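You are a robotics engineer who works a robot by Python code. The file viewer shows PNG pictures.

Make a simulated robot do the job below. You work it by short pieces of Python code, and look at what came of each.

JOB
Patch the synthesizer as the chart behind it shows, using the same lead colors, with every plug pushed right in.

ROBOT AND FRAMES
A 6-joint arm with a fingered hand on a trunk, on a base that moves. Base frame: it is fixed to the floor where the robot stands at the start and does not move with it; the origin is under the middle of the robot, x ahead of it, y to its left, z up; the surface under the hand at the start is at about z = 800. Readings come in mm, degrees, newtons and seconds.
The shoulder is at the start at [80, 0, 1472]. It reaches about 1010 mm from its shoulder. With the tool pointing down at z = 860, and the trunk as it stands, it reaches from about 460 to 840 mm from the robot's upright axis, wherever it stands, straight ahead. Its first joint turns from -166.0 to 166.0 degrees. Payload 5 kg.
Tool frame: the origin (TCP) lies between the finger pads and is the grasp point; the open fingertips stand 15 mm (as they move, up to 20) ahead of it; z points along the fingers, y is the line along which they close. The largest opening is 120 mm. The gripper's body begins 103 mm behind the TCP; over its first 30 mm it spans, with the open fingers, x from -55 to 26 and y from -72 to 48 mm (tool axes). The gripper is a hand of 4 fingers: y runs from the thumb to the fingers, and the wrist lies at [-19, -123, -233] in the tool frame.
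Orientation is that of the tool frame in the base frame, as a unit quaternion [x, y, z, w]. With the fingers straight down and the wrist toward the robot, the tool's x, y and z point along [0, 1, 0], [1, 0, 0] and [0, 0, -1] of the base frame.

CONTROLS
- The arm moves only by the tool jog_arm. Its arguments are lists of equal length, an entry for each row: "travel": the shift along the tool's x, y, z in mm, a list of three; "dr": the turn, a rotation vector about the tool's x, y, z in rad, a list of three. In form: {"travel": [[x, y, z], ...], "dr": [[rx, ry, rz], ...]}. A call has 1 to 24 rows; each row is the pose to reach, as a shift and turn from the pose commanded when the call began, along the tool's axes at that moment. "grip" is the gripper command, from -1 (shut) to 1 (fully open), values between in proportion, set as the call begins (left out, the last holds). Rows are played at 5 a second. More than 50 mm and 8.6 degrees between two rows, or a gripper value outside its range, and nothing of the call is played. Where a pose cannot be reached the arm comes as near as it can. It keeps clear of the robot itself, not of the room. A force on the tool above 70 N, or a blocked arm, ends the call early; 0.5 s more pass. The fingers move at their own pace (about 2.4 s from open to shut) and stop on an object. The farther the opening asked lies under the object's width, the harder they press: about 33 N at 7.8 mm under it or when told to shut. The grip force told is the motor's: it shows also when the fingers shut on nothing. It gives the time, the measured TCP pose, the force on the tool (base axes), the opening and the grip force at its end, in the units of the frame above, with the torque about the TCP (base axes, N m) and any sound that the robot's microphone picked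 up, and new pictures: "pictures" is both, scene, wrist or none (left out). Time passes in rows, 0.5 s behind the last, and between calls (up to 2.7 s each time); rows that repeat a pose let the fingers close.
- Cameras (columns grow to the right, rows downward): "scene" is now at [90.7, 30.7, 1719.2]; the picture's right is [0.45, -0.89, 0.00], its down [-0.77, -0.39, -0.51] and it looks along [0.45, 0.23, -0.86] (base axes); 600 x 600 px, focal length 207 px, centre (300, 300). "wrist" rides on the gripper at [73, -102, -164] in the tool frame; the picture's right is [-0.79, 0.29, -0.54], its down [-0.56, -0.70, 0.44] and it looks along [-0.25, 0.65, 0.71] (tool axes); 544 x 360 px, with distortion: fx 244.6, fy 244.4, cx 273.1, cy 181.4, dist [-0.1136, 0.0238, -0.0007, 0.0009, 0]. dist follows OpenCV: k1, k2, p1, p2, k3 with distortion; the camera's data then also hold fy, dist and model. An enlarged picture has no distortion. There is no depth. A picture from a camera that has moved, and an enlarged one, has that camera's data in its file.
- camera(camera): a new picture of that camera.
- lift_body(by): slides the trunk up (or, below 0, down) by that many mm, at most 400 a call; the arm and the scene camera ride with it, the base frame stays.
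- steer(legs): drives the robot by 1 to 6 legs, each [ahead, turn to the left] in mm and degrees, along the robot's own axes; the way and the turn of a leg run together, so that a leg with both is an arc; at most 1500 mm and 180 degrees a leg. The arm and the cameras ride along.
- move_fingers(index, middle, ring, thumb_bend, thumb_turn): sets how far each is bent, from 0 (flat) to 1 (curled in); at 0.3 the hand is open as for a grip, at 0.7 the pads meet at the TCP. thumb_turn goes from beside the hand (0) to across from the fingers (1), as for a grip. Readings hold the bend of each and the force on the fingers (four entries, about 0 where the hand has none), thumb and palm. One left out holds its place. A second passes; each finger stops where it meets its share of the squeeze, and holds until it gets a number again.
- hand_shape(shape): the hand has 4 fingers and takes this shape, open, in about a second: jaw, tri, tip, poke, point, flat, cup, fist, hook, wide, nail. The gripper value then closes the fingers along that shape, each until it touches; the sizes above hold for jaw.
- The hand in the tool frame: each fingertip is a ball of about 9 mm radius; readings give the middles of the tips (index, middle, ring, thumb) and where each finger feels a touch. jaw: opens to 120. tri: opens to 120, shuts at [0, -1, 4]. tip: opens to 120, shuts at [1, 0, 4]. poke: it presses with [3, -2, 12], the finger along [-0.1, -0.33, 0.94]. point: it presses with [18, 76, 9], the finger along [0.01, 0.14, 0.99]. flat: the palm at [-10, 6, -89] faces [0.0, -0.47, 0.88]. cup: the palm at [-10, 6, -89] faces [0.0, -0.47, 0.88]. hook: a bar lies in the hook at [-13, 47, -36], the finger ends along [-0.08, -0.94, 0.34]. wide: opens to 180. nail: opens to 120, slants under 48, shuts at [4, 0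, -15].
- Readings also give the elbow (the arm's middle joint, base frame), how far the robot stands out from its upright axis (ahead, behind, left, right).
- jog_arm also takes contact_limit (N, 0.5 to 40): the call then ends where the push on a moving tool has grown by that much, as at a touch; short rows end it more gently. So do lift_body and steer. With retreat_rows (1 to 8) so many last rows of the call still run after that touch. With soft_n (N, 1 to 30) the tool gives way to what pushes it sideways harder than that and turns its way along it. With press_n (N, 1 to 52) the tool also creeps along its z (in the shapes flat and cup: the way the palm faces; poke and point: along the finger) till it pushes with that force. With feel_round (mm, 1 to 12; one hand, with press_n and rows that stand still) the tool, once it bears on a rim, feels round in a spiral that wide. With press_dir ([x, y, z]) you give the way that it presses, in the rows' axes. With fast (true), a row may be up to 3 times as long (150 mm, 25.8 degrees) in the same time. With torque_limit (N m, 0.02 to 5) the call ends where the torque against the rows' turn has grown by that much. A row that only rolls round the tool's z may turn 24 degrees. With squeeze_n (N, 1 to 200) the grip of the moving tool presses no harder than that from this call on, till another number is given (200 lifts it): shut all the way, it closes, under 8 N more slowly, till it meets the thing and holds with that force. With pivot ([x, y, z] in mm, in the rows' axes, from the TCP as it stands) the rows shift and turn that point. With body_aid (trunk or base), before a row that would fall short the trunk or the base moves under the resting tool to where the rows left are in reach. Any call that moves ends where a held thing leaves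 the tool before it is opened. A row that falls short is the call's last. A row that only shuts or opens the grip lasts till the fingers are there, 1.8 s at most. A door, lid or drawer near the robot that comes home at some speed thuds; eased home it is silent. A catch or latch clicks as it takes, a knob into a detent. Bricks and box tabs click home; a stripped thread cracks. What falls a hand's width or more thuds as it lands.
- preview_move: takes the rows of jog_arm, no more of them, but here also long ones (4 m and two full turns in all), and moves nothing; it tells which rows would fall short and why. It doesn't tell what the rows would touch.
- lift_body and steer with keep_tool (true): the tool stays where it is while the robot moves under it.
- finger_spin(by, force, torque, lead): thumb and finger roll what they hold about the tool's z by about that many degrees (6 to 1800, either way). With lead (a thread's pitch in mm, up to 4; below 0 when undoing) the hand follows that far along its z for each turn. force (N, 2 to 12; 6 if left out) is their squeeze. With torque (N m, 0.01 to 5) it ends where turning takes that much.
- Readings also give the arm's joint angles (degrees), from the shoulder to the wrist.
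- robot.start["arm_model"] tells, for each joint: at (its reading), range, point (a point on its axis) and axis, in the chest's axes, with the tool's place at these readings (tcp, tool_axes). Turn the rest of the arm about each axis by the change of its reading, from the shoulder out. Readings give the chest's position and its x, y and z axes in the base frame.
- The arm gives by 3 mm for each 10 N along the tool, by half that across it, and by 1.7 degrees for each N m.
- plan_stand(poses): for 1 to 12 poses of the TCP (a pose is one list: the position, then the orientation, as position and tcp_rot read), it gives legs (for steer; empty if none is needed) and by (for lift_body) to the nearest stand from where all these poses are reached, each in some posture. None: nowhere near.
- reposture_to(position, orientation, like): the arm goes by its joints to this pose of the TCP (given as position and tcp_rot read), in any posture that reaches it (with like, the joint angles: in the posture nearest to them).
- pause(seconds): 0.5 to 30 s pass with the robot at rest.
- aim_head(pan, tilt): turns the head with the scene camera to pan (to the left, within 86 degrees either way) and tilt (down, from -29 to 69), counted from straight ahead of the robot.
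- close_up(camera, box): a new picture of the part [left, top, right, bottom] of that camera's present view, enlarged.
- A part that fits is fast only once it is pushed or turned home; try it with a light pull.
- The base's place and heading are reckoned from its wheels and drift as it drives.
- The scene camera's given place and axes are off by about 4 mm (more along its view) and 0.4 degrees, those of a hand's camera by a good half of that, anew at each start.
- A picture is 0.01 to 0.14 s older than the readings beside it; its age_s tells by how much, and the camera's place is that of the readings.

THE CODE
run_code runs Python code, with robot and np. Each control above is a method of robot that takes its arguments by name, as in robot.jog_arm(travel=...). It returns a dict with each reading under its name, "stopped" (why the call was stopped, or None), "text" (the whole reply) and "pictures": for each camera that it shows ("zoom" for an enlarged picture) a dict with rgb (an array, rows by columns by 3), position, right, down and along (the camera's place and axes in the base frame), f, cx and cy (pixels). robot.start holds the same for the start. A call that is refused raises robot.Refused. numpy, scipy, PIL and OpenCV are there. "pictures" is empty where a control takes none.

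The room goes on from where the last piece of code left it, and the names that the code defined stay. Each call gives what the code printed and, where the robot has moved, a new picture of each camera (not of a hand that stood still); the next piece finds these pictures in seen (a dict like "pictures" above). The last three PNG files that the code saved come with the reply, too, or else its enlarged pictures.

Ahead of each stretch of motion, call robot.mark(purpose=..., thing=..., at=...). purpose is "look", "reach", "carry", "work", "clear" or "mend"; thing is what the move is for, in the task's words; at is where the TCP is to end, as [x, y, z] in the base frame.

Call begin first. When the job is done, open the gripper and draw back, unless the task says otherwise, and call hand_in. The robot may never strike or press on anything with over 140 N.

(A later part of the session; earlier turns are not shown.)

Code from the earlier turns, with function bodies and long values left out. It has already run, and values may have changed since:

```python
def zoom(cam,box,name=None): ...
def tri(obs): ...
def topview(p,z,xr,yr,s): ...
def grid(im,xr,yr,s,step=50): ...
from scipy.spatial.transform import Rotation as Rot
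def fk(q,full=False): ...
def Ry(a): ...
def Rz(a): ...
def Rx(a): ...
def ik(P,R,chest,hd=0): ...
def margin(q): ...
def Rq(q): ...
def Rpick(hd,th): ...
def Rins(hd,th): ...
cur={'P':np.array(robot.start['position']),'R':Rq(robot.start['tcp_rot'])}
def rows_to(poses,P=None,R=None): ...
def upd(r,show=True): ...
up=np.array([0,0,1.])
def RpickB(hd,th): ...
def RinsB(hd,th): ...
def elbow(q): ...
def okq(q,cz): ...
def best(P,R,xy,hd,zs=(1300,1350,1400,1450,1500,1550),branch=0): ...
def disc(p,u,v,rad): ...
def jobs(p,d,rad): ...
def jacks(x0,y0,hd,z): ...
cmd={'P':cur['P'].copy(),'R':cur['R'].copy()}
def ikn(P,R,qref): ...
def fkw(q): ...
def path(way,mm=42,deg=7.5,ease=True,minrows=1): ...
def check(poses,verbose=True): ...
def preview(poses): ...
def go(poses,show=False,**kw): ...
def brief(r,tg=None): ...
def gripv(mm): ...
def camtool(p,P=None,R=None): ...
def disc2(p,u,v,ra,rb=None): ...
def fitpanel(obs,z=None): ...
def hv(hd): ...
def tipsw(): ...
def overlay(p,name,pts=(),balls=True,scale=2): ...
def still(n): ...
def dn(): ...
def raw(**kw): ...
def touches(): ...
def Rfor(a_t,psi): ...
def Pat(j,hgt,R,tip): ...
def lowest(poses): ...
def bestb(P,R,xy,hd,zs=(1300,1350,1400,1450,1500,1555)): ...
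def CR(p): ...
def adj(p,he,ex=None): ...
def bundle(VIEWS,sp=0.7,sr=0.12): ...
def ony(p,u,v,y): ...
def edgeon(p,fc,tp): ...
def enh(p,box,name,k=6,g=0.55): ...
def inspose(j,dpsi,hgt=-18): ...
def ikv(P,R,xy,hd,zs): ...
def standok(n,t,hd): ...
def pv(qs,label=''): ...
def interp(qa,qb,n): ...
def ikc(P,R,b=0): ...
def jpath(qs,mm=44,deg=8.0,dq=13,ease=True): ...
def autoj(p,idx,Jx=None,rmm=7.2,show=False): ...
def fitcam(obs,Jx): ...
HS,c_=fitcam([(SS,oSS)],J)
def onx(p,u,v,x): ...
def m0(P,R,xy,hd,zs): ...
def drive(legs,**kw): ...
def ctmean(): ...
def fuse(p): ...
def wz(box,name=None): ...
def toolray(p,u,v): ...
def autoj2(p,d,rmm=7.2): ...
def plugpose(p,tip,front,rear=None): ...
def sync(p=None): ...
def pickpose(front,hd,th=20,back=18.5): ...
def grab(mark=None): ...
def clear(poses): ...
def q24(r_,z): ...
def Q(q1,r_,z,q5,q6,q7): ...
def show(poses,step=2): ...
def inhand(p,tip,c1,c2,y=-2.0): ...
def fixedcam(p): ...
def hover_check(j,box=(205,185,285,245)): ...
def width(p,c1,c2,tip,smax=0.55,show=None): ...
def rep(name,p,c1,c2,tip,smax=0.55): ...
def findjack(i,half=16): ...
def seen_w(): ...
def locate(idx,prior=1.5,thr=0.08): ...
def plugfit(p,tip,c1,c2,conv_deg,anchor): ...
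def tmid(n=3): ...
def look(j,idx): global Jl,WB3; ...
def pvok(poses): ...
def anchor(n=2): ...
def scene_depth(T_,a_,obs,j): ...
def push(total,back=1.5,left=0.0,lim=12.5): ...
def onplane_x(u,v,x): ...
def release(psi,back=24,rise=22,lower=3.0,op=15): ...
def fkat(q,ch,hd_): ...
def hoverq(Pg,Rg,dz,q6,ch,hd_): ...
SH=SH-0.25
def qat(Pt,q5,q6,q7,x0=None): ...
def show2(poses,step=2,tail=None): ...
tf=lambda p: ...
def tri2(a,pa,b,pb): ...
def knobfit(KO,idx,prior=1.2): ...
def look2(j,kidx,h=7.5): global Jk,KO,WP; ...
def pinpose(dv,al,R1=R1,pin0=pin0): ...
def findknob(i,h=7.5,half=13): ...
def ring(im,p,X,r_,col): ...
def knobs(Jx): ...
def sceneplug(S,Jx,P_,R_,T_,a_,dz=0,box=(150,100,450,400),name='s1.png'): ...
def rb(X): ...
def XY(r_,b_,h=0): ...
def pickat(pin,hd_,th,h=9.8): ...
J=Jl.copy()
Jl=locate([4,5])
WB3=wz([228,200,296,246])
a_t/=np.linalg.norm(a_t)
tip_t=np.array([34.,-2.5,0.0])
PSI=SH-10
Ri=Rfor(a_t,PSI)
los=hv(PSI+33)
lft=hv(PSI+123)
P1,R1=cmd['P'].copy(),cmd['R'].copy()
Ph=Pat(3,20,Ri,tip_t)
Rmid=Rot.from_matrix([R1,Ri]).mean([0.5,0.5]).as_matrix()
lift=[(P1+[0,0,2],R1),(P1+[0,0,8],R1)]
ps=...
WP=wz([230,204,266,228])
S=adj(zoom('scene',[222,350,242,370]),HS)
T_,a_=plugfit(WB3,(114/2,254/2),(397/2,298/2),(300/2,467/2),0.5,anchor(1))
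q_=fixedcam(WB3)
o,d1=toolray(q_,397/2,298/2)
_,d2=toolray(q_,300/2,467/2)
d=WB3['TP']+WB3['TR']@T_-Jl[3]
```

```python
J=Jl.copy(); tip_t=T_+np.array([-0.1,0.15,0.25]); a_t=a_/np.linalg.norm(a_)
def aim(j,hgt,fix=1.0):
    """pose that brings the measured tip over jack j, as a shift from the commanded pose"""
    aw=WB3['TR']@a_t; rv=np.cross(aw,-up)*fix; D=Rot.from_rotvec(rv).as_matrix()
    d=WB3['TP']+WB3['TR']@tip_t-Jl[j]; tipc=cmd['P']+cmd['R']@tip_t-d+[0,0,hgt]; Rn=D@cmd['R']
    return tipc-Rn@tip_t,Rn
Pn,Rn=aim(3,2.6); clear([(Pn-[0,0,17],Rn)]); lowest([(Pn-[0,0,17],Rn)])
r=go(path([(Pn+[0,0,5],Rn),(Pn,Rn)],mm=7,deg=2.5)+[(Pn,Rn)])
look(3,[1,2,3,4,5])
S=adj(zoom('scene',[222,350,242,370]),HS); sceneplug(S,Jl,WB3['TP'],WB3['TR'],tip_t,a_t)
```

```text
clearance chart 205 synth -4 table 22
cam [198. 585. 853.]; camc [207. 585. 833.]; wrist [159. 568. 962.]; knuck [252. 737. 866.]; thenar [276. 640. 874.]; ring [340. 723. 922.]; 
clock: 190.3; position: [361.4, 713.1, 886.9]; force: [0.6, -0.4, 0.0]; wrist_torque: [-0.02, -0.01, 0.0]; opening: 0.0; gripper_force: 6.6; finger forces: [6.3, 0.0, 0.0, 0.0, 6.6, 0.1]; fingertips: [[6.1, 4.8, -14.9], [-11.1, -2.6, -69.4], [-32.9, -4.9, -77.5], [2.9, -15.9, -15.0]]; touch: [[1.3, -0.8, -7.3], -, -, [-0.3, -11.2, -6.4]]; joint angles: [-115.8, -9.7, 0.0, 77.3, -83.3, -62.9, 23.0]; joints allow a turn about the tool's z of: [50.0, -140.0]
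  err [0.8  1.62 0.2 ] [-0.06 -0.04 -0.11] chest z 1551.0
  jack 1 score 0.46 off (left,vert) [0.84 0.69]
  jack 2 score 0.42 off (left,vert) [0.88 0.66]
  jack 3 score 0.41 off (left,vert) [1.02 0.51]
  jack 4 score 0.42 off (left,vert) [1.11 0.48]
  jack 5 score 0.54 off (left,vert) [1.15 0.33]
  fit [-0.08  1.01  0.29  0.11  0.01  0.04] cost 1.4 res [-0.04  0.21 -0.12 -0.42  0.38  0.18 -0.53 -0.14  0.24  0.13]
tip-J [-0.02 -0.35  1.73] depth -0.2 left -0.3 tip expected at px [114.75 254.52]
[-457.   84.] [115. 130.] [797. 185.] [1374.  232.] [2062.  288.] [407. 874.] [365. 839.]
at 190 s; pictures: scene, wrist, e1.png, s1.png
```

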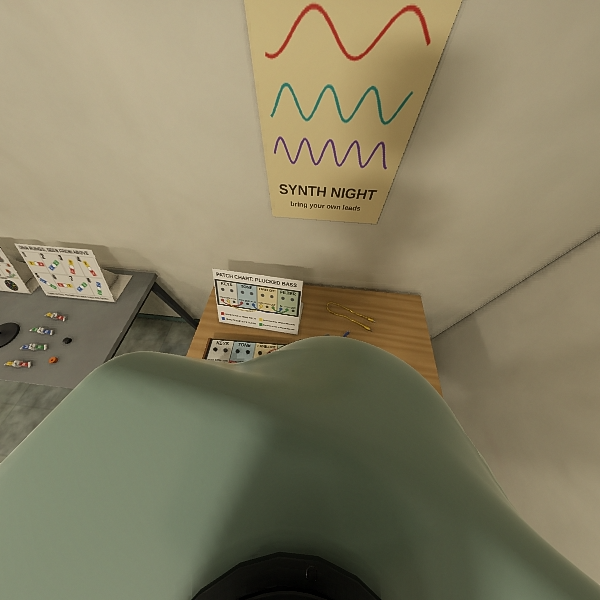

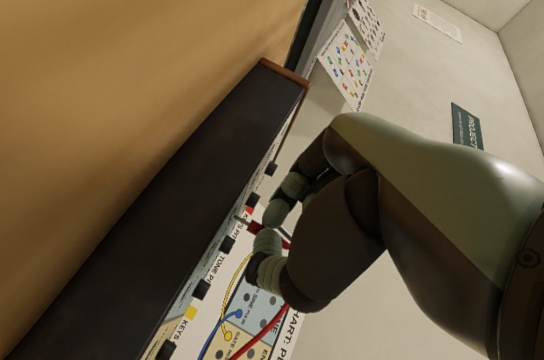

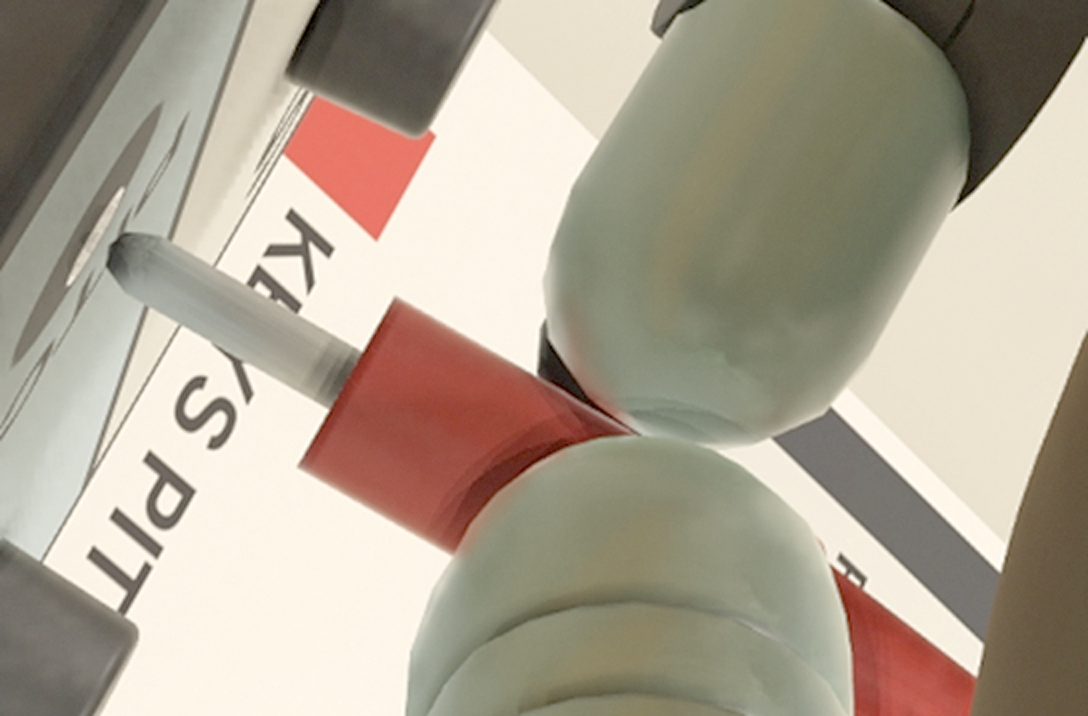

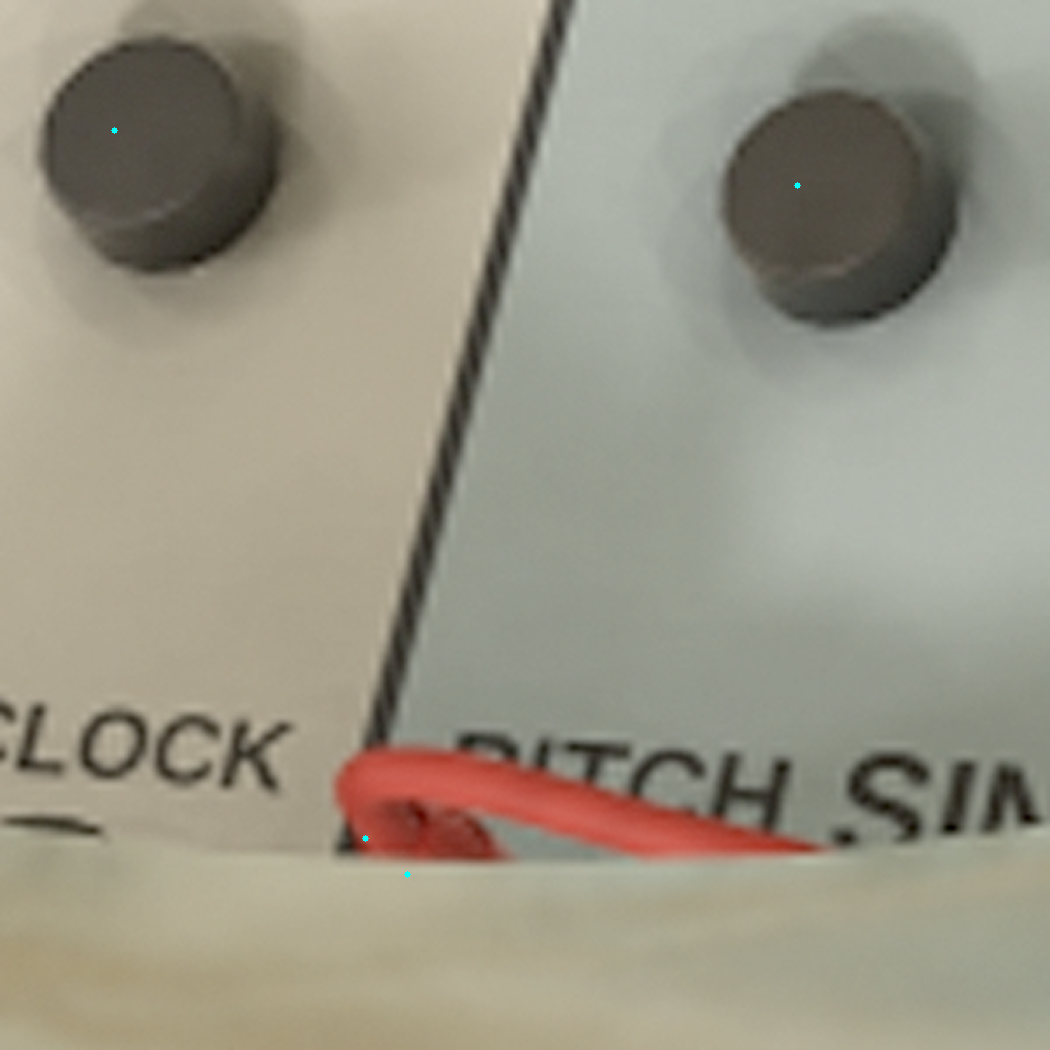

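```python
J=Jl.copy(); P1,R1=cmd['P'].copy(),cmd['R'].copy(); dv=lft*0.2-los*0.1
r=go([(P1+dv-[0,0,k],R1) for k in (1.2,2.4,3.6,4.8)])
WB3=wz([228,200,296,246]); enh(WB3,[0,0,544,358],'e1.png',2,0.5)
```

```text
clock: 191.5; position: [359.9, 711.1, 883.2]; force: [-0.1, 0.3, 2.1]; wrist_torque: [-0.01, 0.03, -0.01]; opening: 0.0; gripper_force: 6.9; finger forces: [6.3, 0.1, 0.0, 0.1, 6.6, 0.0]; fingertips: [[6.1, 4.8, -14.9], [-11.1, -2.6, -69.4], [-32.9, -4.9, -77.5], [3.8, -16.2, -16.1]]; touch: [[1.6, -0.4, -7.3], -, -, [-0.6, -11.3, -5.5]]; joint angles: [-115.8, -9.3, 0.0, 76.2, -83.7, -62.8, 23.9]; joints allow a turn about the tool's z of: [50.0, -140.0]
  err [-0.49 -0.47  1.3 ] [ 0.02  0.13 -0.05] chest z 1551.0
at 191 s; pictures: scene, wrist, e1.png
```

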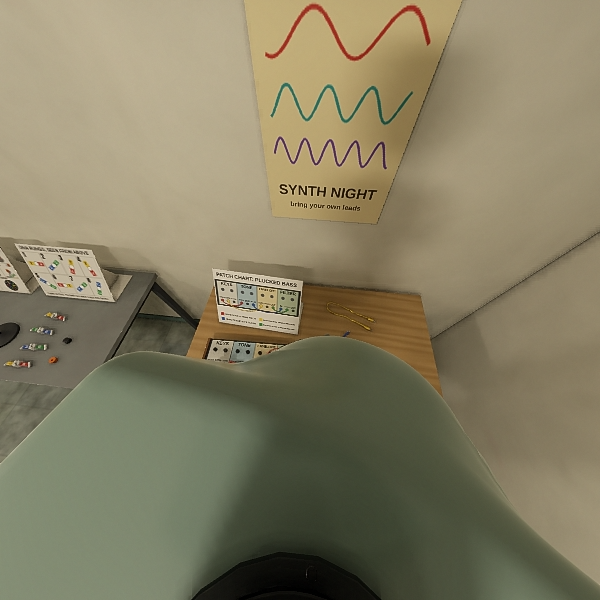

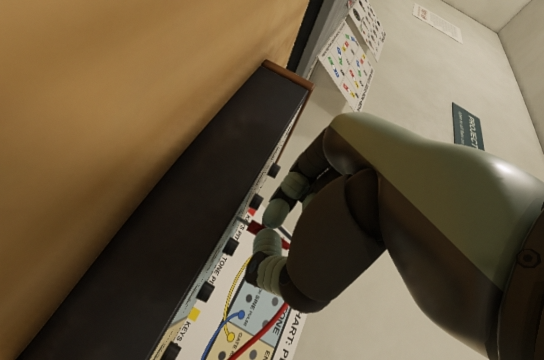

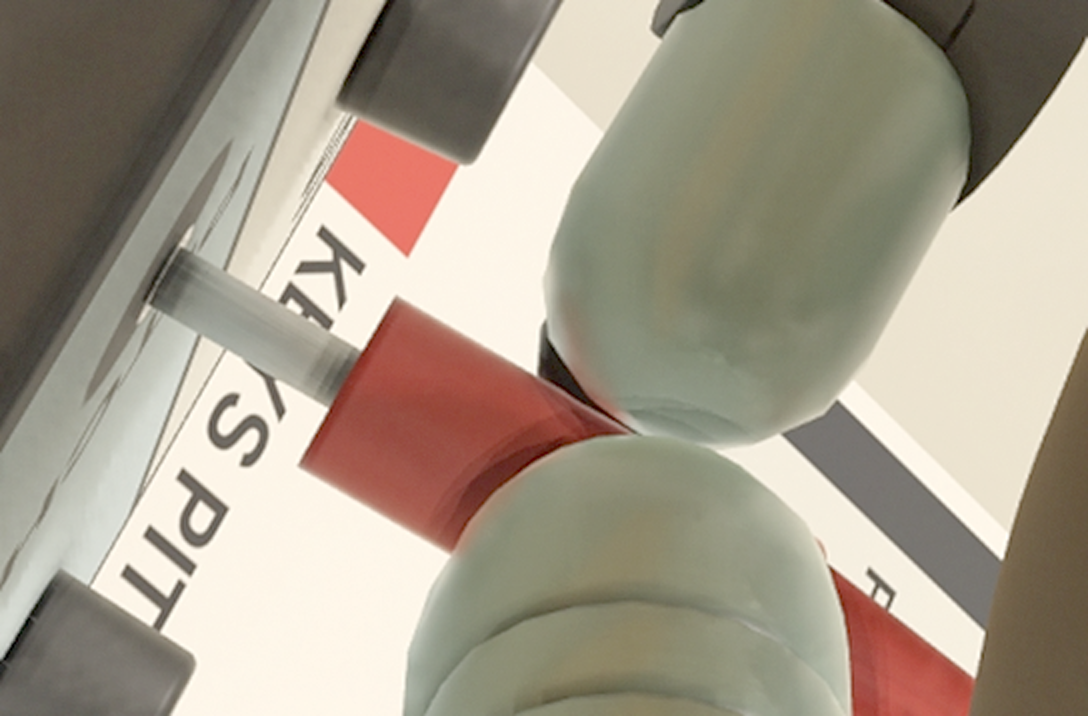

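```python
robot.mark(purpose='work',thing='red plug, push into TONE PITCH',at=(cmd['P']-[0,0,11]).tolist())
P1,R1=cmd['P'].copy(),cmd['R'].copy()
r=go([(P1-[0,0,k],R1) for k in (1.5,3,4.5,6)])
WB3=wz([228,200,296,246]); enh(WB3,[0,0,544,358],'e1.png',2,0.5)
```

```text
clock: 192.7; position: [359.1, 711.8, 876.9]; force: [-2.4, -3.0, -0.1]; wrist_torque: [0.02, -0.03, 0.04]; opening: 0.0; gripper_force: 7.9; finger forces: [0.1, 0.0, 0.0, 0.1, 0.0, 0.1]; fingertips: [[7.9, 0.7, -17.3], [-11.1, -2.6, -69.4], [-32.9, -4.9, -77.5], [4.1, -13.3, -17.2]]; joint angles: [-115.8, -9.0, 0.0, 74.7, -84.2, -62.7, 25.1]; joints allow a turn about the tool's z of: [50.0, -140.0]
  err [-1.29  0.23  1.  ] [ 0.02  0.13 -0.05] chest z 1551.6
at 193 s; pictures: scene, wrist, e1.png
```

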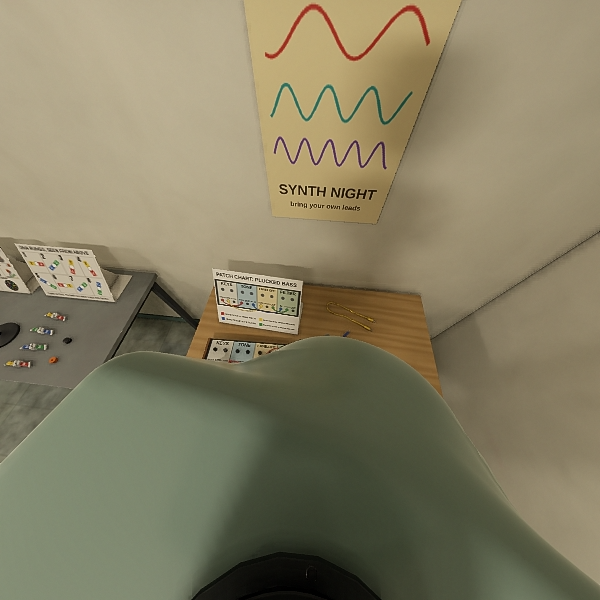

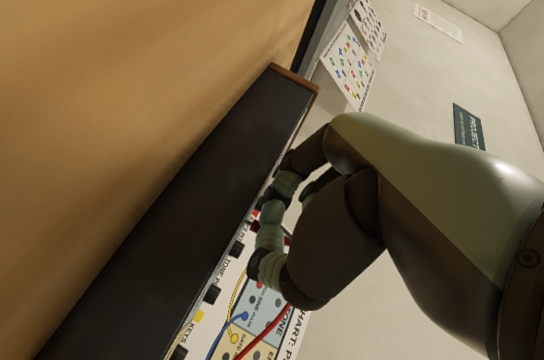

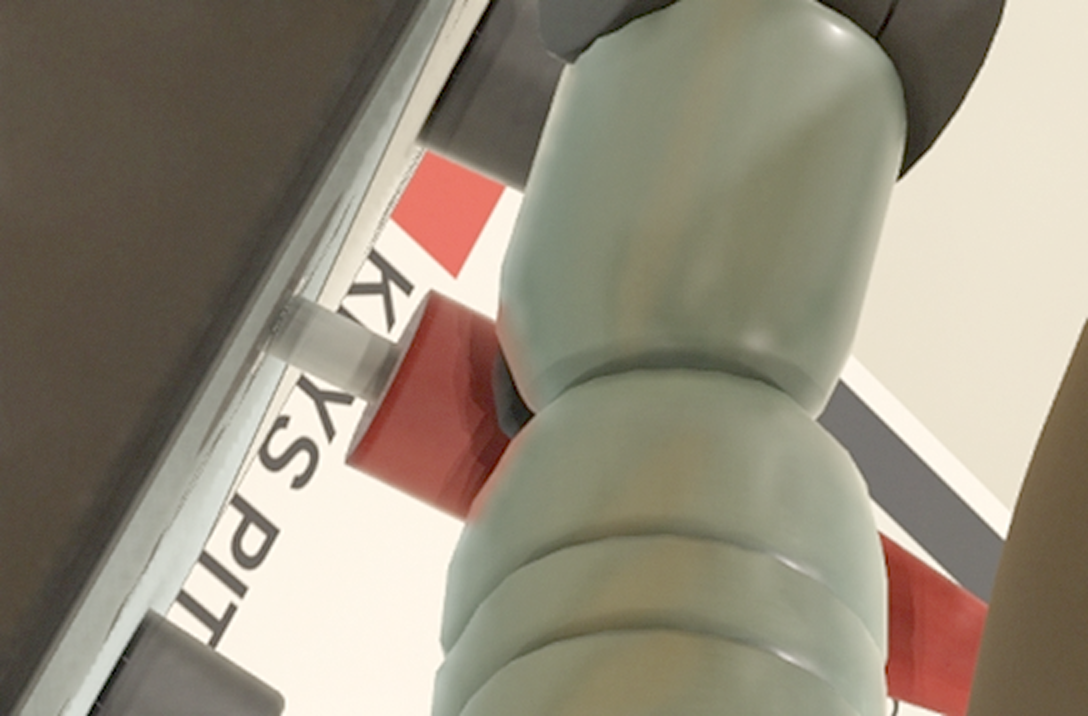

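```python
def regrip(j,hgt=24.5,op=14,rot=0):
    P1,R1=cmd['P'].copy(),cmd['R'].copy(); Rn=Rz(rot)@R1
    ax=J[j]+[0,0,hgt]; Pn=ax-Rn@np.array([3.2,-1.8,-13.6]); print('shift',Pn-P1)
    Rm=Rz(rot/2)@R1; Pq=np.array([P1[0],P1[1],Pn[2]])-hv(PSI)*1.0
    ps=[(P1-hv(PSI)*0.7,R1),(Pq,R1),(Pq,R1),(Pq*0.7+Pn*0.3,Rm),(Pq*0.3+Pn*0.7,Rn),(Pn,Rn),(Pn,Rn)]
    r=go(ps,grip=gripv(op))
    global WB3
    WB3=wz([228,200,296,246]); enh(WB3,[0,0,544,358],'e1.png',2,0.5); print('axis in tool',WB3['TR'].T@(ax-WB3['TP']))
robot.mark(purpose='mend',thing='red plug, half in TONE PITCH',at=(cmd['P']+hv(PSI)*7).tolist())
regrip(3)
```

```text
shift [ 8.45 -0.55  2.14]
clock: 196.0; position: [369.0, 711.0, 877.2]; force: [-0.4, -0.9, 1.2]; wrist_torque: [0.0, -0.01, 0.04]; opening: 13.5; gripper_force: 0.0; finger forces: [0.1, 0.0, 0.0, 0.0, 0.3, 0.0]; fingertips: [[4.1, 15.7, -15.7], [-10.8, -3.9, -56.1], [-33.0, -9.3, -66.6], [2.9, -17.0, -17.3]]; touch: [-, -, -, [1.4, -7.5, -14.9]]; joint angles: [-114.0, -9.5, 0.0, 75.6, -84.7, -61.1, 24.5]; joints allow a turn about the tool's z of: [50.0, -140.0]
  err [ 0.16 -0.02 -0.85] [ 0.02  0.13 -0.05] chest z 1553.3
axis in tool [  3.32  -1.86 -14.37]
at 196 s; pictures: scene, wrist, e1.png
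```

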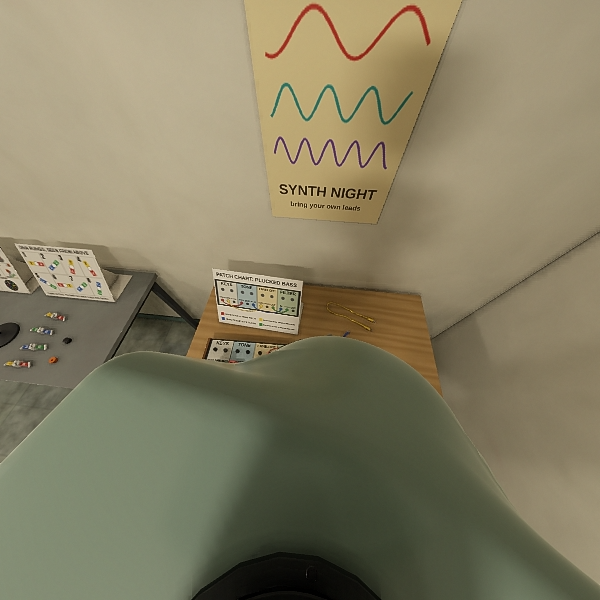

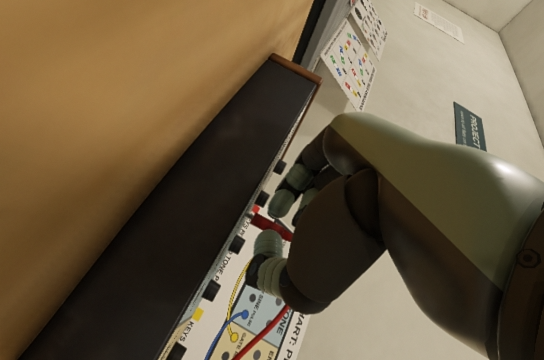

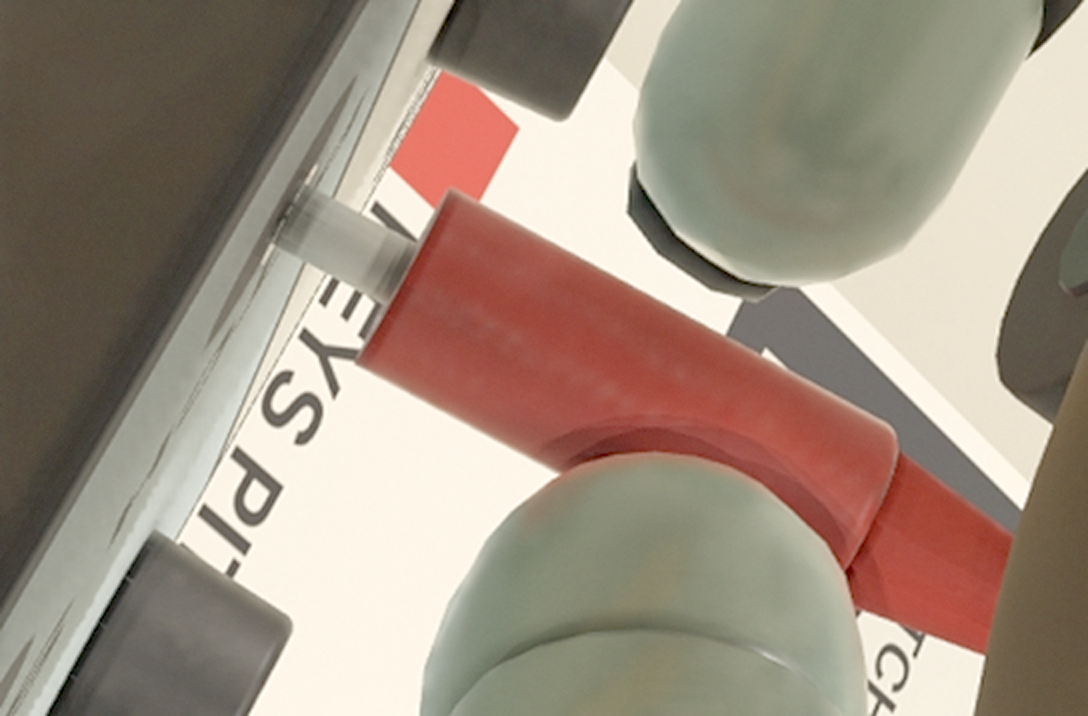

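```python
P1,R1=cmd['P'].copy(),cmd['R'].copy()
r=go([(P1,R1)]*2,grip=-1,squeeze_n=20)
robot.mark(purpose='work',thing='red plug, push into TONE PITCH',at=(cmd['P']-[0,0,7]).tolist())
if cur['r'].get('touch') and cur['r']['touch'][0] is not None and cur['r']['touch'][0][2]<-10:
    r=push(12,back=1.6,left=-0.8,lim=25)
else:
    WB3=wz([228,200,296,246]); enh(WB3,[0,0,544,358],'e1.png',2,0.5)
```

```text
clock: 197.7; position: [368.5, 711.3, 877.4]; force: [-0.7, 0.0, 0.4]; mean force: [-0.51, 0.06, -0.04]; wrist_torque: [-0.02, 0.03, -0.03]; opening: 3.1; gripper_force: 20.2; finger forces: [16.0, 0.1, 0.0, 0.1, 15.3, 0.1]; fingertips: [[5.0, 7.8, -14.7], [-11.7, -4.4, -64.5], [-33.4, -8.4, -74.2], [3.1, -13.8, -17.0]]; touch: [[5.0, 1.7, -14.3], -, -, [2.2, -8.5, -15.2]]; joint angles: [-114.1, -9.5, 0.0, 75.6, -84.7, -61.1, 24.6]; joints allow a turn about the tool's z of: [50.0, -140.0]
  err [-0.34  0.28 -0.65] [ 0.02  0.13 -0.05] chest z 1553.3
clock: 199.6; position: [367.2, 712.6, 870.9]; force: [-1.1, 0.3, 15.5]; wrist_torque: [0.01, 0.19, -0.04]; opening: 3.1; gripper_force: 19.9; finger forces: [15.5, 0.0, 0.0, 0.0, 15.4, 0.1]; fingertips: [[4.8, 7.7, -14.1], [-10.6, -2.5, -68.9], [-33.5, -4.7, -78.2], [0.4, -13.4, -18.4]]; touch: [[5.2, 1.8, -13.9], -, -, [0.4, -6.8, -15.5]]; joint angles: [-114.4, -8.8, 0.0, 73.4, -85.5, -61.2, 26.7]; joints allow a turn about the tool's z of: [40.0, -130.0]
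  err [-0.94  3.23  4.85] [ 0.42  0.41 -0.03] chest z 1551.7
at 200 s; pictures: scene, wrist, e1.png
```

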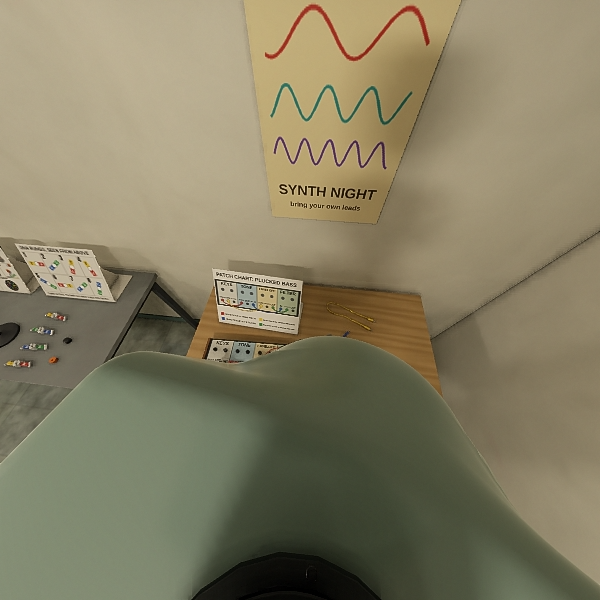

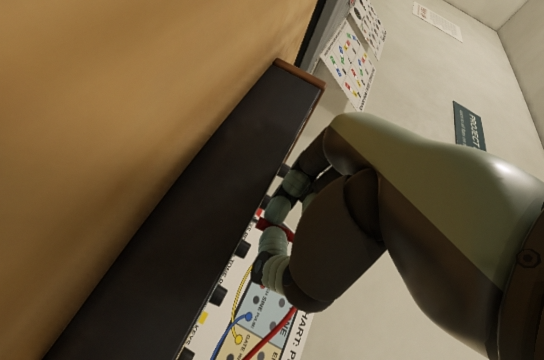

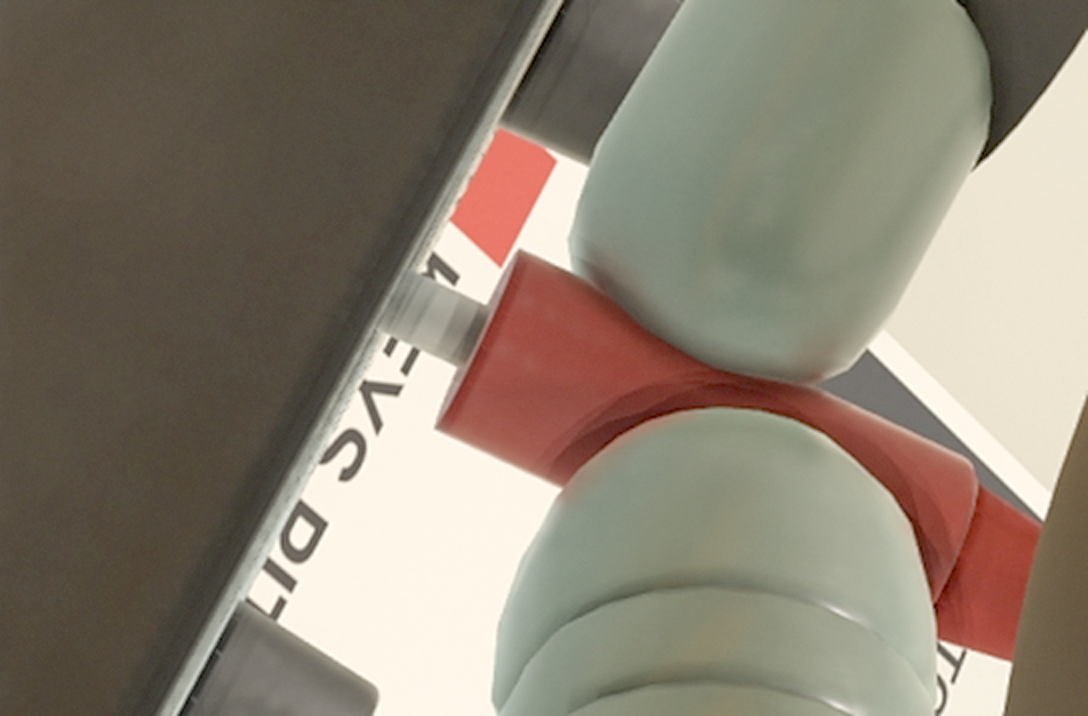

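```python
P1,R1=cmd['P'].copy(),cmd['R'].copy(); dv=-los*1.5-lft*0.8
r=go([(P1+dv*0.6-[0,0,0.5],R1),(P1+dv-[0,0,1.6],R1),(P1+dv-[0,0,2.8],R1),(P1+dv-[0,0,4],R1)],contact_limit=15)
WB3=wz([228,200,296,246]); enh(WB3,[0,0,544,358],'e1.png',2,0.5)
```

```text
clock: 200.8; position: [366.6, 710.0, 866.7]; force: [-1.9, 1.9, 9.7]; wrist_torque: [0.01, 0.15, 0.01]; opening: 2.7; gripper_force: 19.6; finger forces: [18.2, 0.0, 0.1, 0.0, 15.5, 0.0]; fingertips: [[4.8, 8.2, -15.1], [-10.6, -2.5, -68.9], [-33.5, -4.7, -78.2], [2.3, -12.9, -17.6]]; touch: [[5.6, 1.7, -12.6], -, -, [1.3, -7.6, -14.1]]; joint angles: [-114.6, -8.5, 0.0, 72.3, -85.9, -61.4, 27.7]; joints allow a turn about the tool's z of: [40.0, -130.0]; heard: snap
  err [-0.93  2.21  4.65] [ 0.17  0.23 -0.07] chest z 1551.9
at 201 s; pictures: scene, wrist, e1.png
```

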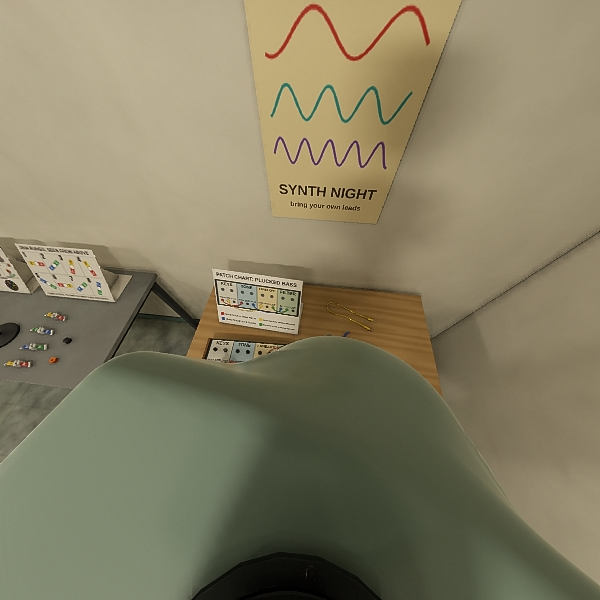

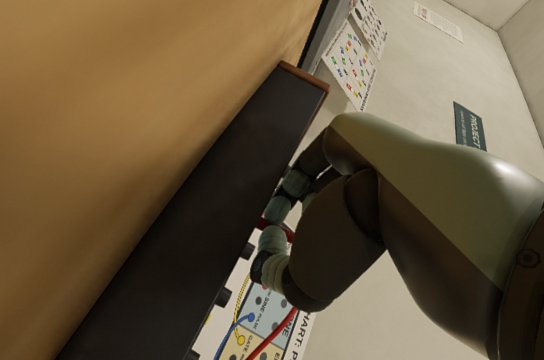

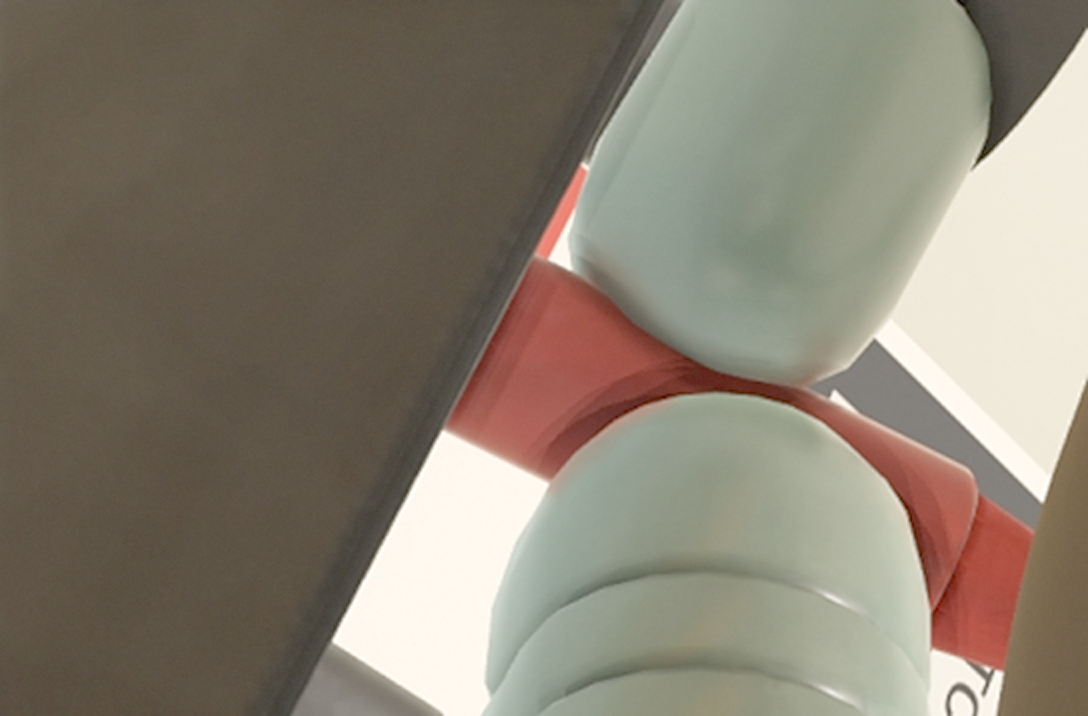

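```python
P1,R1=cmd['P'].copy(),cmd['R'].copy(); dv=np.array([0,0.8,0])
r=go([(P1+[0,0,3.5],R1),(P1+dv+[0,0,6.5],R1),(P1+dv+[0,0,9],R1),(P1+dv+[0,0,9],R1)])
WB3=wz([228,200,296,246]); enh(WB3,[0,0,544,358],'e1.png',2,0.5)
```

```text
clock: 201.8; position: [366.6, 709.9, 870.2]; force: [-1.2, 1.8, -0.3]; wrist_torque: [0.12, -0.06, -0.02]; opening: 1.8; gripper_force: 19.9; finger forces: [20.4, 0.0, 0.1, 0.0, 14.9, 0.1]; fingertips: [[4.8, 8.2, -15.1], [-10.6, -2.5, -68.9], [-33.5, -4.7, -78.2], [4.3, -13.3, -17.1]]; touch: [[6.7, 1.7, -11.1], -, -, [3.2, -6.8, -14.1]]; joint angles: [-114.6, -9.1, 0.0, 73.7, -85.2, -61.5, 26.4]; joints allow a turn about the tool's z of: [50.0, -140.0]
  err [-0.93  1.31 -0.85] [-0.24  0.2  -0.09] chest z 1552.4
at 202 s; pictures: scene, wrist, e1.png
```

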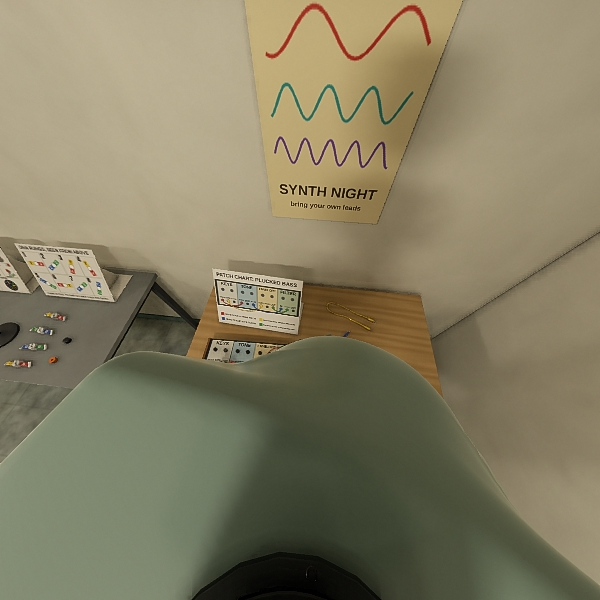

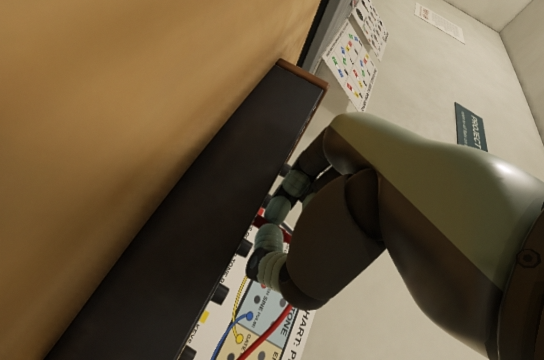

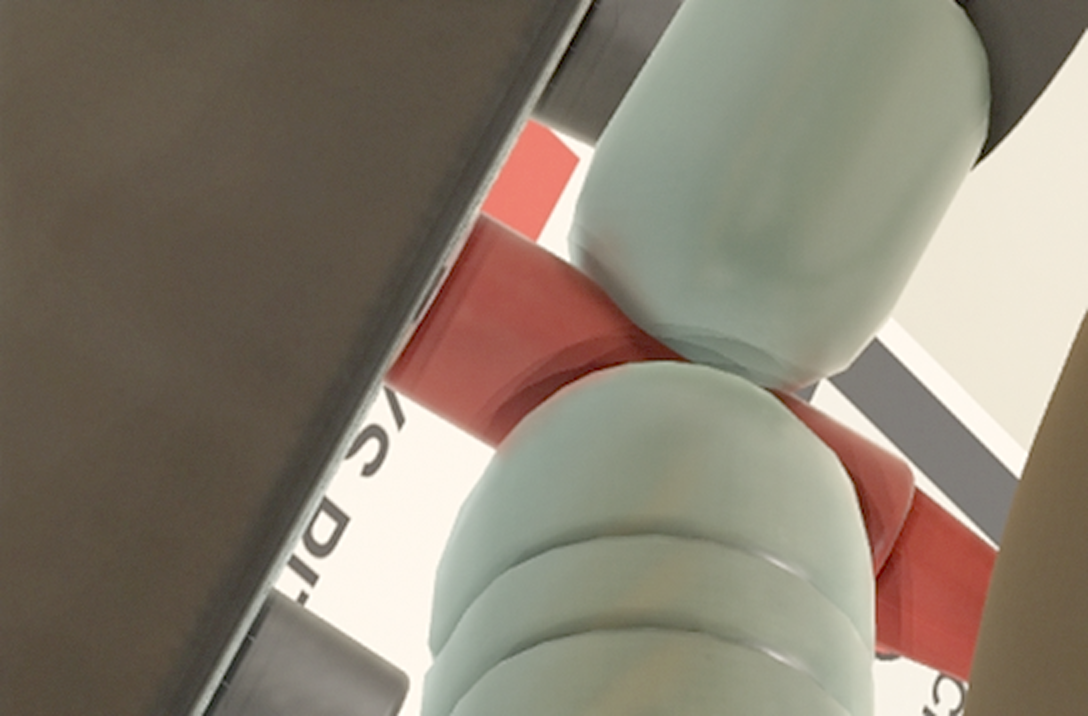

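```python
P1,R1=cmd['P'].copy(),cmd['R'].copy()
r=go([(P1+[0,0,2.5],R1)])
WB3=wz([228,200,296,246]); enh(WB3,[0,0,544,358],'e1.png',2,0.5)
```

```text
clock: 202.3; position: [366.6, 709.1, 870.8]; force: [-2.1, 3.4, -2.2]; wrist_torque: [0.08, -0.12, -0.02]; opening: 1.4; gripper_force: 19.7; finger forces: [21.3, 0.0, 0.1, 0.1, 15.3, 0.0]; fingertips: [[4.8, 8.2, -15.1], [-10.6, -2.5, -68.9], [-33.5, -4.7, -78.2], [4.7, -12.5, -17.5]]; touch: [[6.9, 2.5, -10.1], -, -, [4.6, -7.6, -12.9]]; joint angles: [-114.7, -9.3, 0.0, 74.1, -85.1, -61.6, 26.0]; joints allow a turn about the tool's z of: [50.0, -140.0]
  err [-0.93  0.51 -2.75] [-0.24  0.2  -0.09] chest z 1552.5
at 202 s; pictures: scene, wrist, e1.png
```

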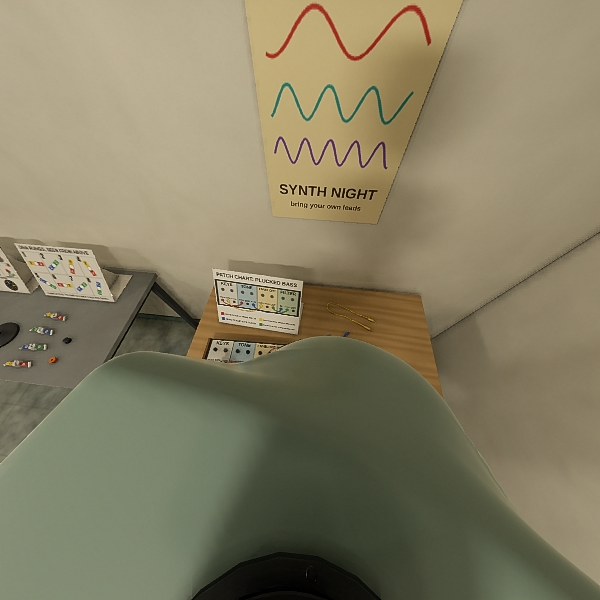

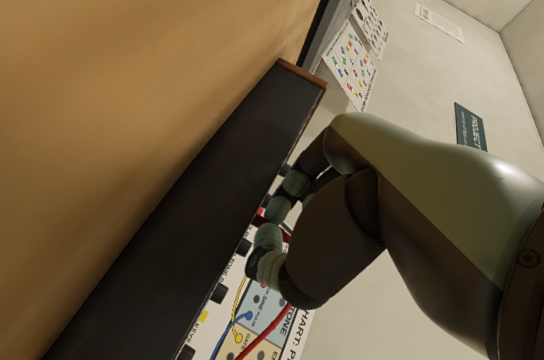

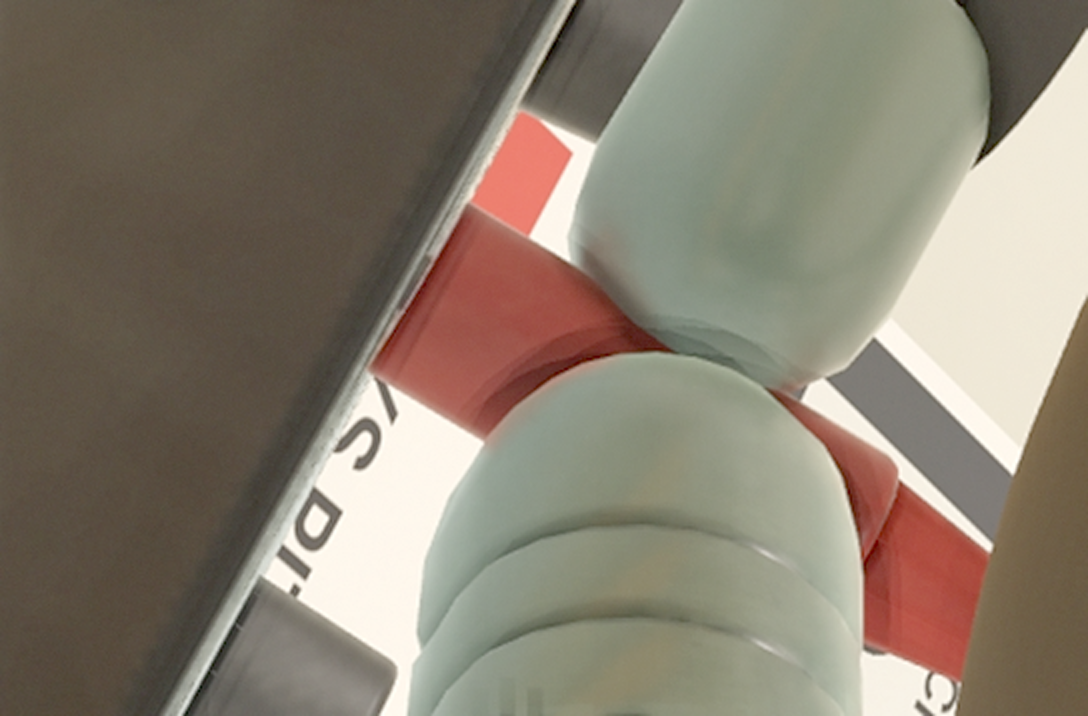

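```python
def camview(P_,R_,pts):
    t,Rm=ctmean(); C=R_@Rm; o=P_+R_@t; out=[]
    for X in pts:
        v=C.T@(np.array(X,float)-o); out.append((int(273+245*v[0]/v[2]),int(181+245*v[1]/v[2])) if v[2]>0 else None)
    return out
pts=[(590,270,806),(620,330,806),(540,250,806),(728,264,806),(520,350,806)]
for Pt,q5,q6,q7 in (((450,600,1020),-79,-75,10),((480,520,1050),-75,-85,20),((500,470,1050),-70,-90,40),((520,430,1040),-65,-92,60),((540,390,1020),-58,-95,85),((560,350,980),-48,-98,110)):
    q=qat(Pt,q5,q6,q7); P_,R_=fkw(q); print(Pt,np.round(q[[0,1,3,4,5,6]]),round(okq(q,1552)),camview(P_,R_,pts),np.round(-R_[2],2))
```

```text
(450, 600, 1020) [-108.  -24.  109.  -79.  -75.   10.] 26 [(-322, 640), (-138, 468), (-657, 895), (-93, 495), (-324, 529)] [0.97 0.01 0.25]
(480, 520, 1050) [-101.  -29.  121.  -75.  -85.   20.] 24 [(-6, 423), (39, 347), (-80, 498), (83, 360), (-56, 379)] [ 0.89 -0.15  0.43]
(500, 470, 1050) [-90. -30. 126. -70. -90.  40.] 18 [(136, 367), (137, 315), (116, 418), (180, 305), (75, 365)] [ 0.64 -0.34  0.69]
(520, 430, 1040) [-76. -29. 128. -65. -92.  60.] 10 [(201, 325), (179, 290), (203, 366), (216, 259), (145, 356)] [ 0.33 -0.42  0.85]
(540, 390, 1020) [-61. -27. 127. -58. -95.  85.] -1 [(239, 284), (201, 271), (259, 311), (218, 218), (206, 345)] [-0.06 -0.35  0.93]
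(560, 350, 980) [-45. -22. 122. -48. -98. 110.] -4 [(249, 249), (208, 264), (282, 260), (188, 196), (255, 326)] [-0.31 -0.12  0.94]
at 202 s; pictures: none, as the robot has not moved
```

```python
robot.mark(purpose='clear',thing='red plug in TONE PITCH',at=(cmd['P']-hv(PSI)*30+[0,0,20]).tolist())
r=release(PSI,back=30,rise=22,lower=4.5,op=17)
W=[qat((372,670,965),-80,-66,13),qat((450,585,1025),-76,-78,20),qat((525,465,1050),-68,-90,47)]
ps=jpath(W); show2(ps); clear(ps[1:]); lowest(ps); print(camview(*ps[-1],pts))
robot.mark(purpose='reach',thing='red lead, second plug',at=[590,280,800])
if pvok(ps):
    r=go(ps,grip=gripv(21))
    W_=wz([40,200,330,360]); enh(W_,[0,0,W_['rgb'].shape[1],W_['rgb'].shape[0]],'e1.png',2,0.7)
```

```text
clock: 203.9; position: [338.3, 703.8, 890.8]; force: [-0.3, 0.6, 0.4]; wrist_torque: [-0.01, 0.01, 0.0]; opening: 18.0; gripper_force: 0.0; finger forces: [0.0, 0.1, 0.0, 0.1, 0.0, 0.0]; fingertips: [[3.9, 18.0, -13.8], [-11.3, -4.8, -56.4], [-32.9, -7.9, -65.8], [3.4, -19.1, -16.1]]; joint angles: [-120.7, -9.7, 0.0, 78.1, -81.3, -67.4, 22.8]; joints allow a turn about the tool's z of: [50.0, -140.0]
  err [ 0.51 -0.79 -0.25] [-0.15  0.21 -0.02] chest z 1552.3
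0 [345. 695. 909.] [-121.  -13.   84.  -81.  -67.   18.] m 23 plug hd -34 dip 88 g [0.96 0.11 0.24] W [145. 547. 998.]
2 [383. 661. 979.] [-116.  -21.  102.  -80.  -67.   13.] m 28 plug hd 95 dip 86 g [0.96 0.03 0.27] W [ 176.  519. 1063.]
4 [ 429.  612. 1012.] [-111.  -24.  110.  -77.  -74.   17.] m 27 plug hd 108 dip 79 g [ 0.93 -0.08  0.35] W [ 200.  513. 1101.]
6 [ 461.  572. 1032.] [-104.  -25.  116.  -75.  -80.   22.] m 25 plug hd 105 dip 71 g [ 0.88 -0.18  0.45] W [ 223.  516. 1132.]
8 [ 485.  539. 1045.] [-97. -26. 120. -73. -84.  28.] m 22 plug hd 98 dip 62 g [ 0.79 -0.27  0.56] W [ 247.  518. 1157.]
10 [ 505.  506. 1052.] [-90. -26. 124. -71. -87.  36.] m 18 plug hd 90 dip 52 g [ 0.67 -0.34  0.66] W [ 272.  517. 1177.]
12 [ 521.  473. 1052.] [-83. -26. 125. -69. -90.  45.] m 14 plug hd 80 dip 43 g [ 0.53 -0.4   0.75] W [ 298.  512. 1187.]
13 [ 525.  465. 1050.] [-81. -26. 126. -68. -90.  47.] m 13 plug hd 78 dip 41 g [ 0.5  -0.4   0.77] W [ 305.  511. 1189.]
clearance chart 228 synth 55 table 92
cam [187. 563. 890.]; camc [197. 562. 870.]; wrist [145. 547. 998.]; knuck [236. 717. 901.]; thenar [262. 621. 913.]; ring [322. 707. 960.]; 
[(170, 362), (158, 317), (162, 411), (200, 292), (108, 384)]
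every row is in reach
clock: 207.1; position: [525.0, 465.0, 1050.6]; force: [0.5, 0.3, -0.3]; wrist_torque: [0.0, -0.01, -0.02]; opening: 20.1; gripper_force: 0.0; finger forces: [0.0, 0.0, 0.0, 0.1, 0.0, 0.0]; fingertips: [[3.7, 20.2, -14.2], [-12.2, -4.0, -55.3], [-32.9, -7.9, -65.8], [2.8, -21.4, -16.1]]; joint angles: [-80.5, -25.8, 0.0, 125.6, -68.2, -90.0, 46.9]; joints allow a turn about the tool's z of: [40.0, -40.0]
  err [0.  0.  0.6] [-0.22 -0.19 -0.1 ] chest z 1552.4
at 207 s; pictures: scene, wrist, e1.png
```

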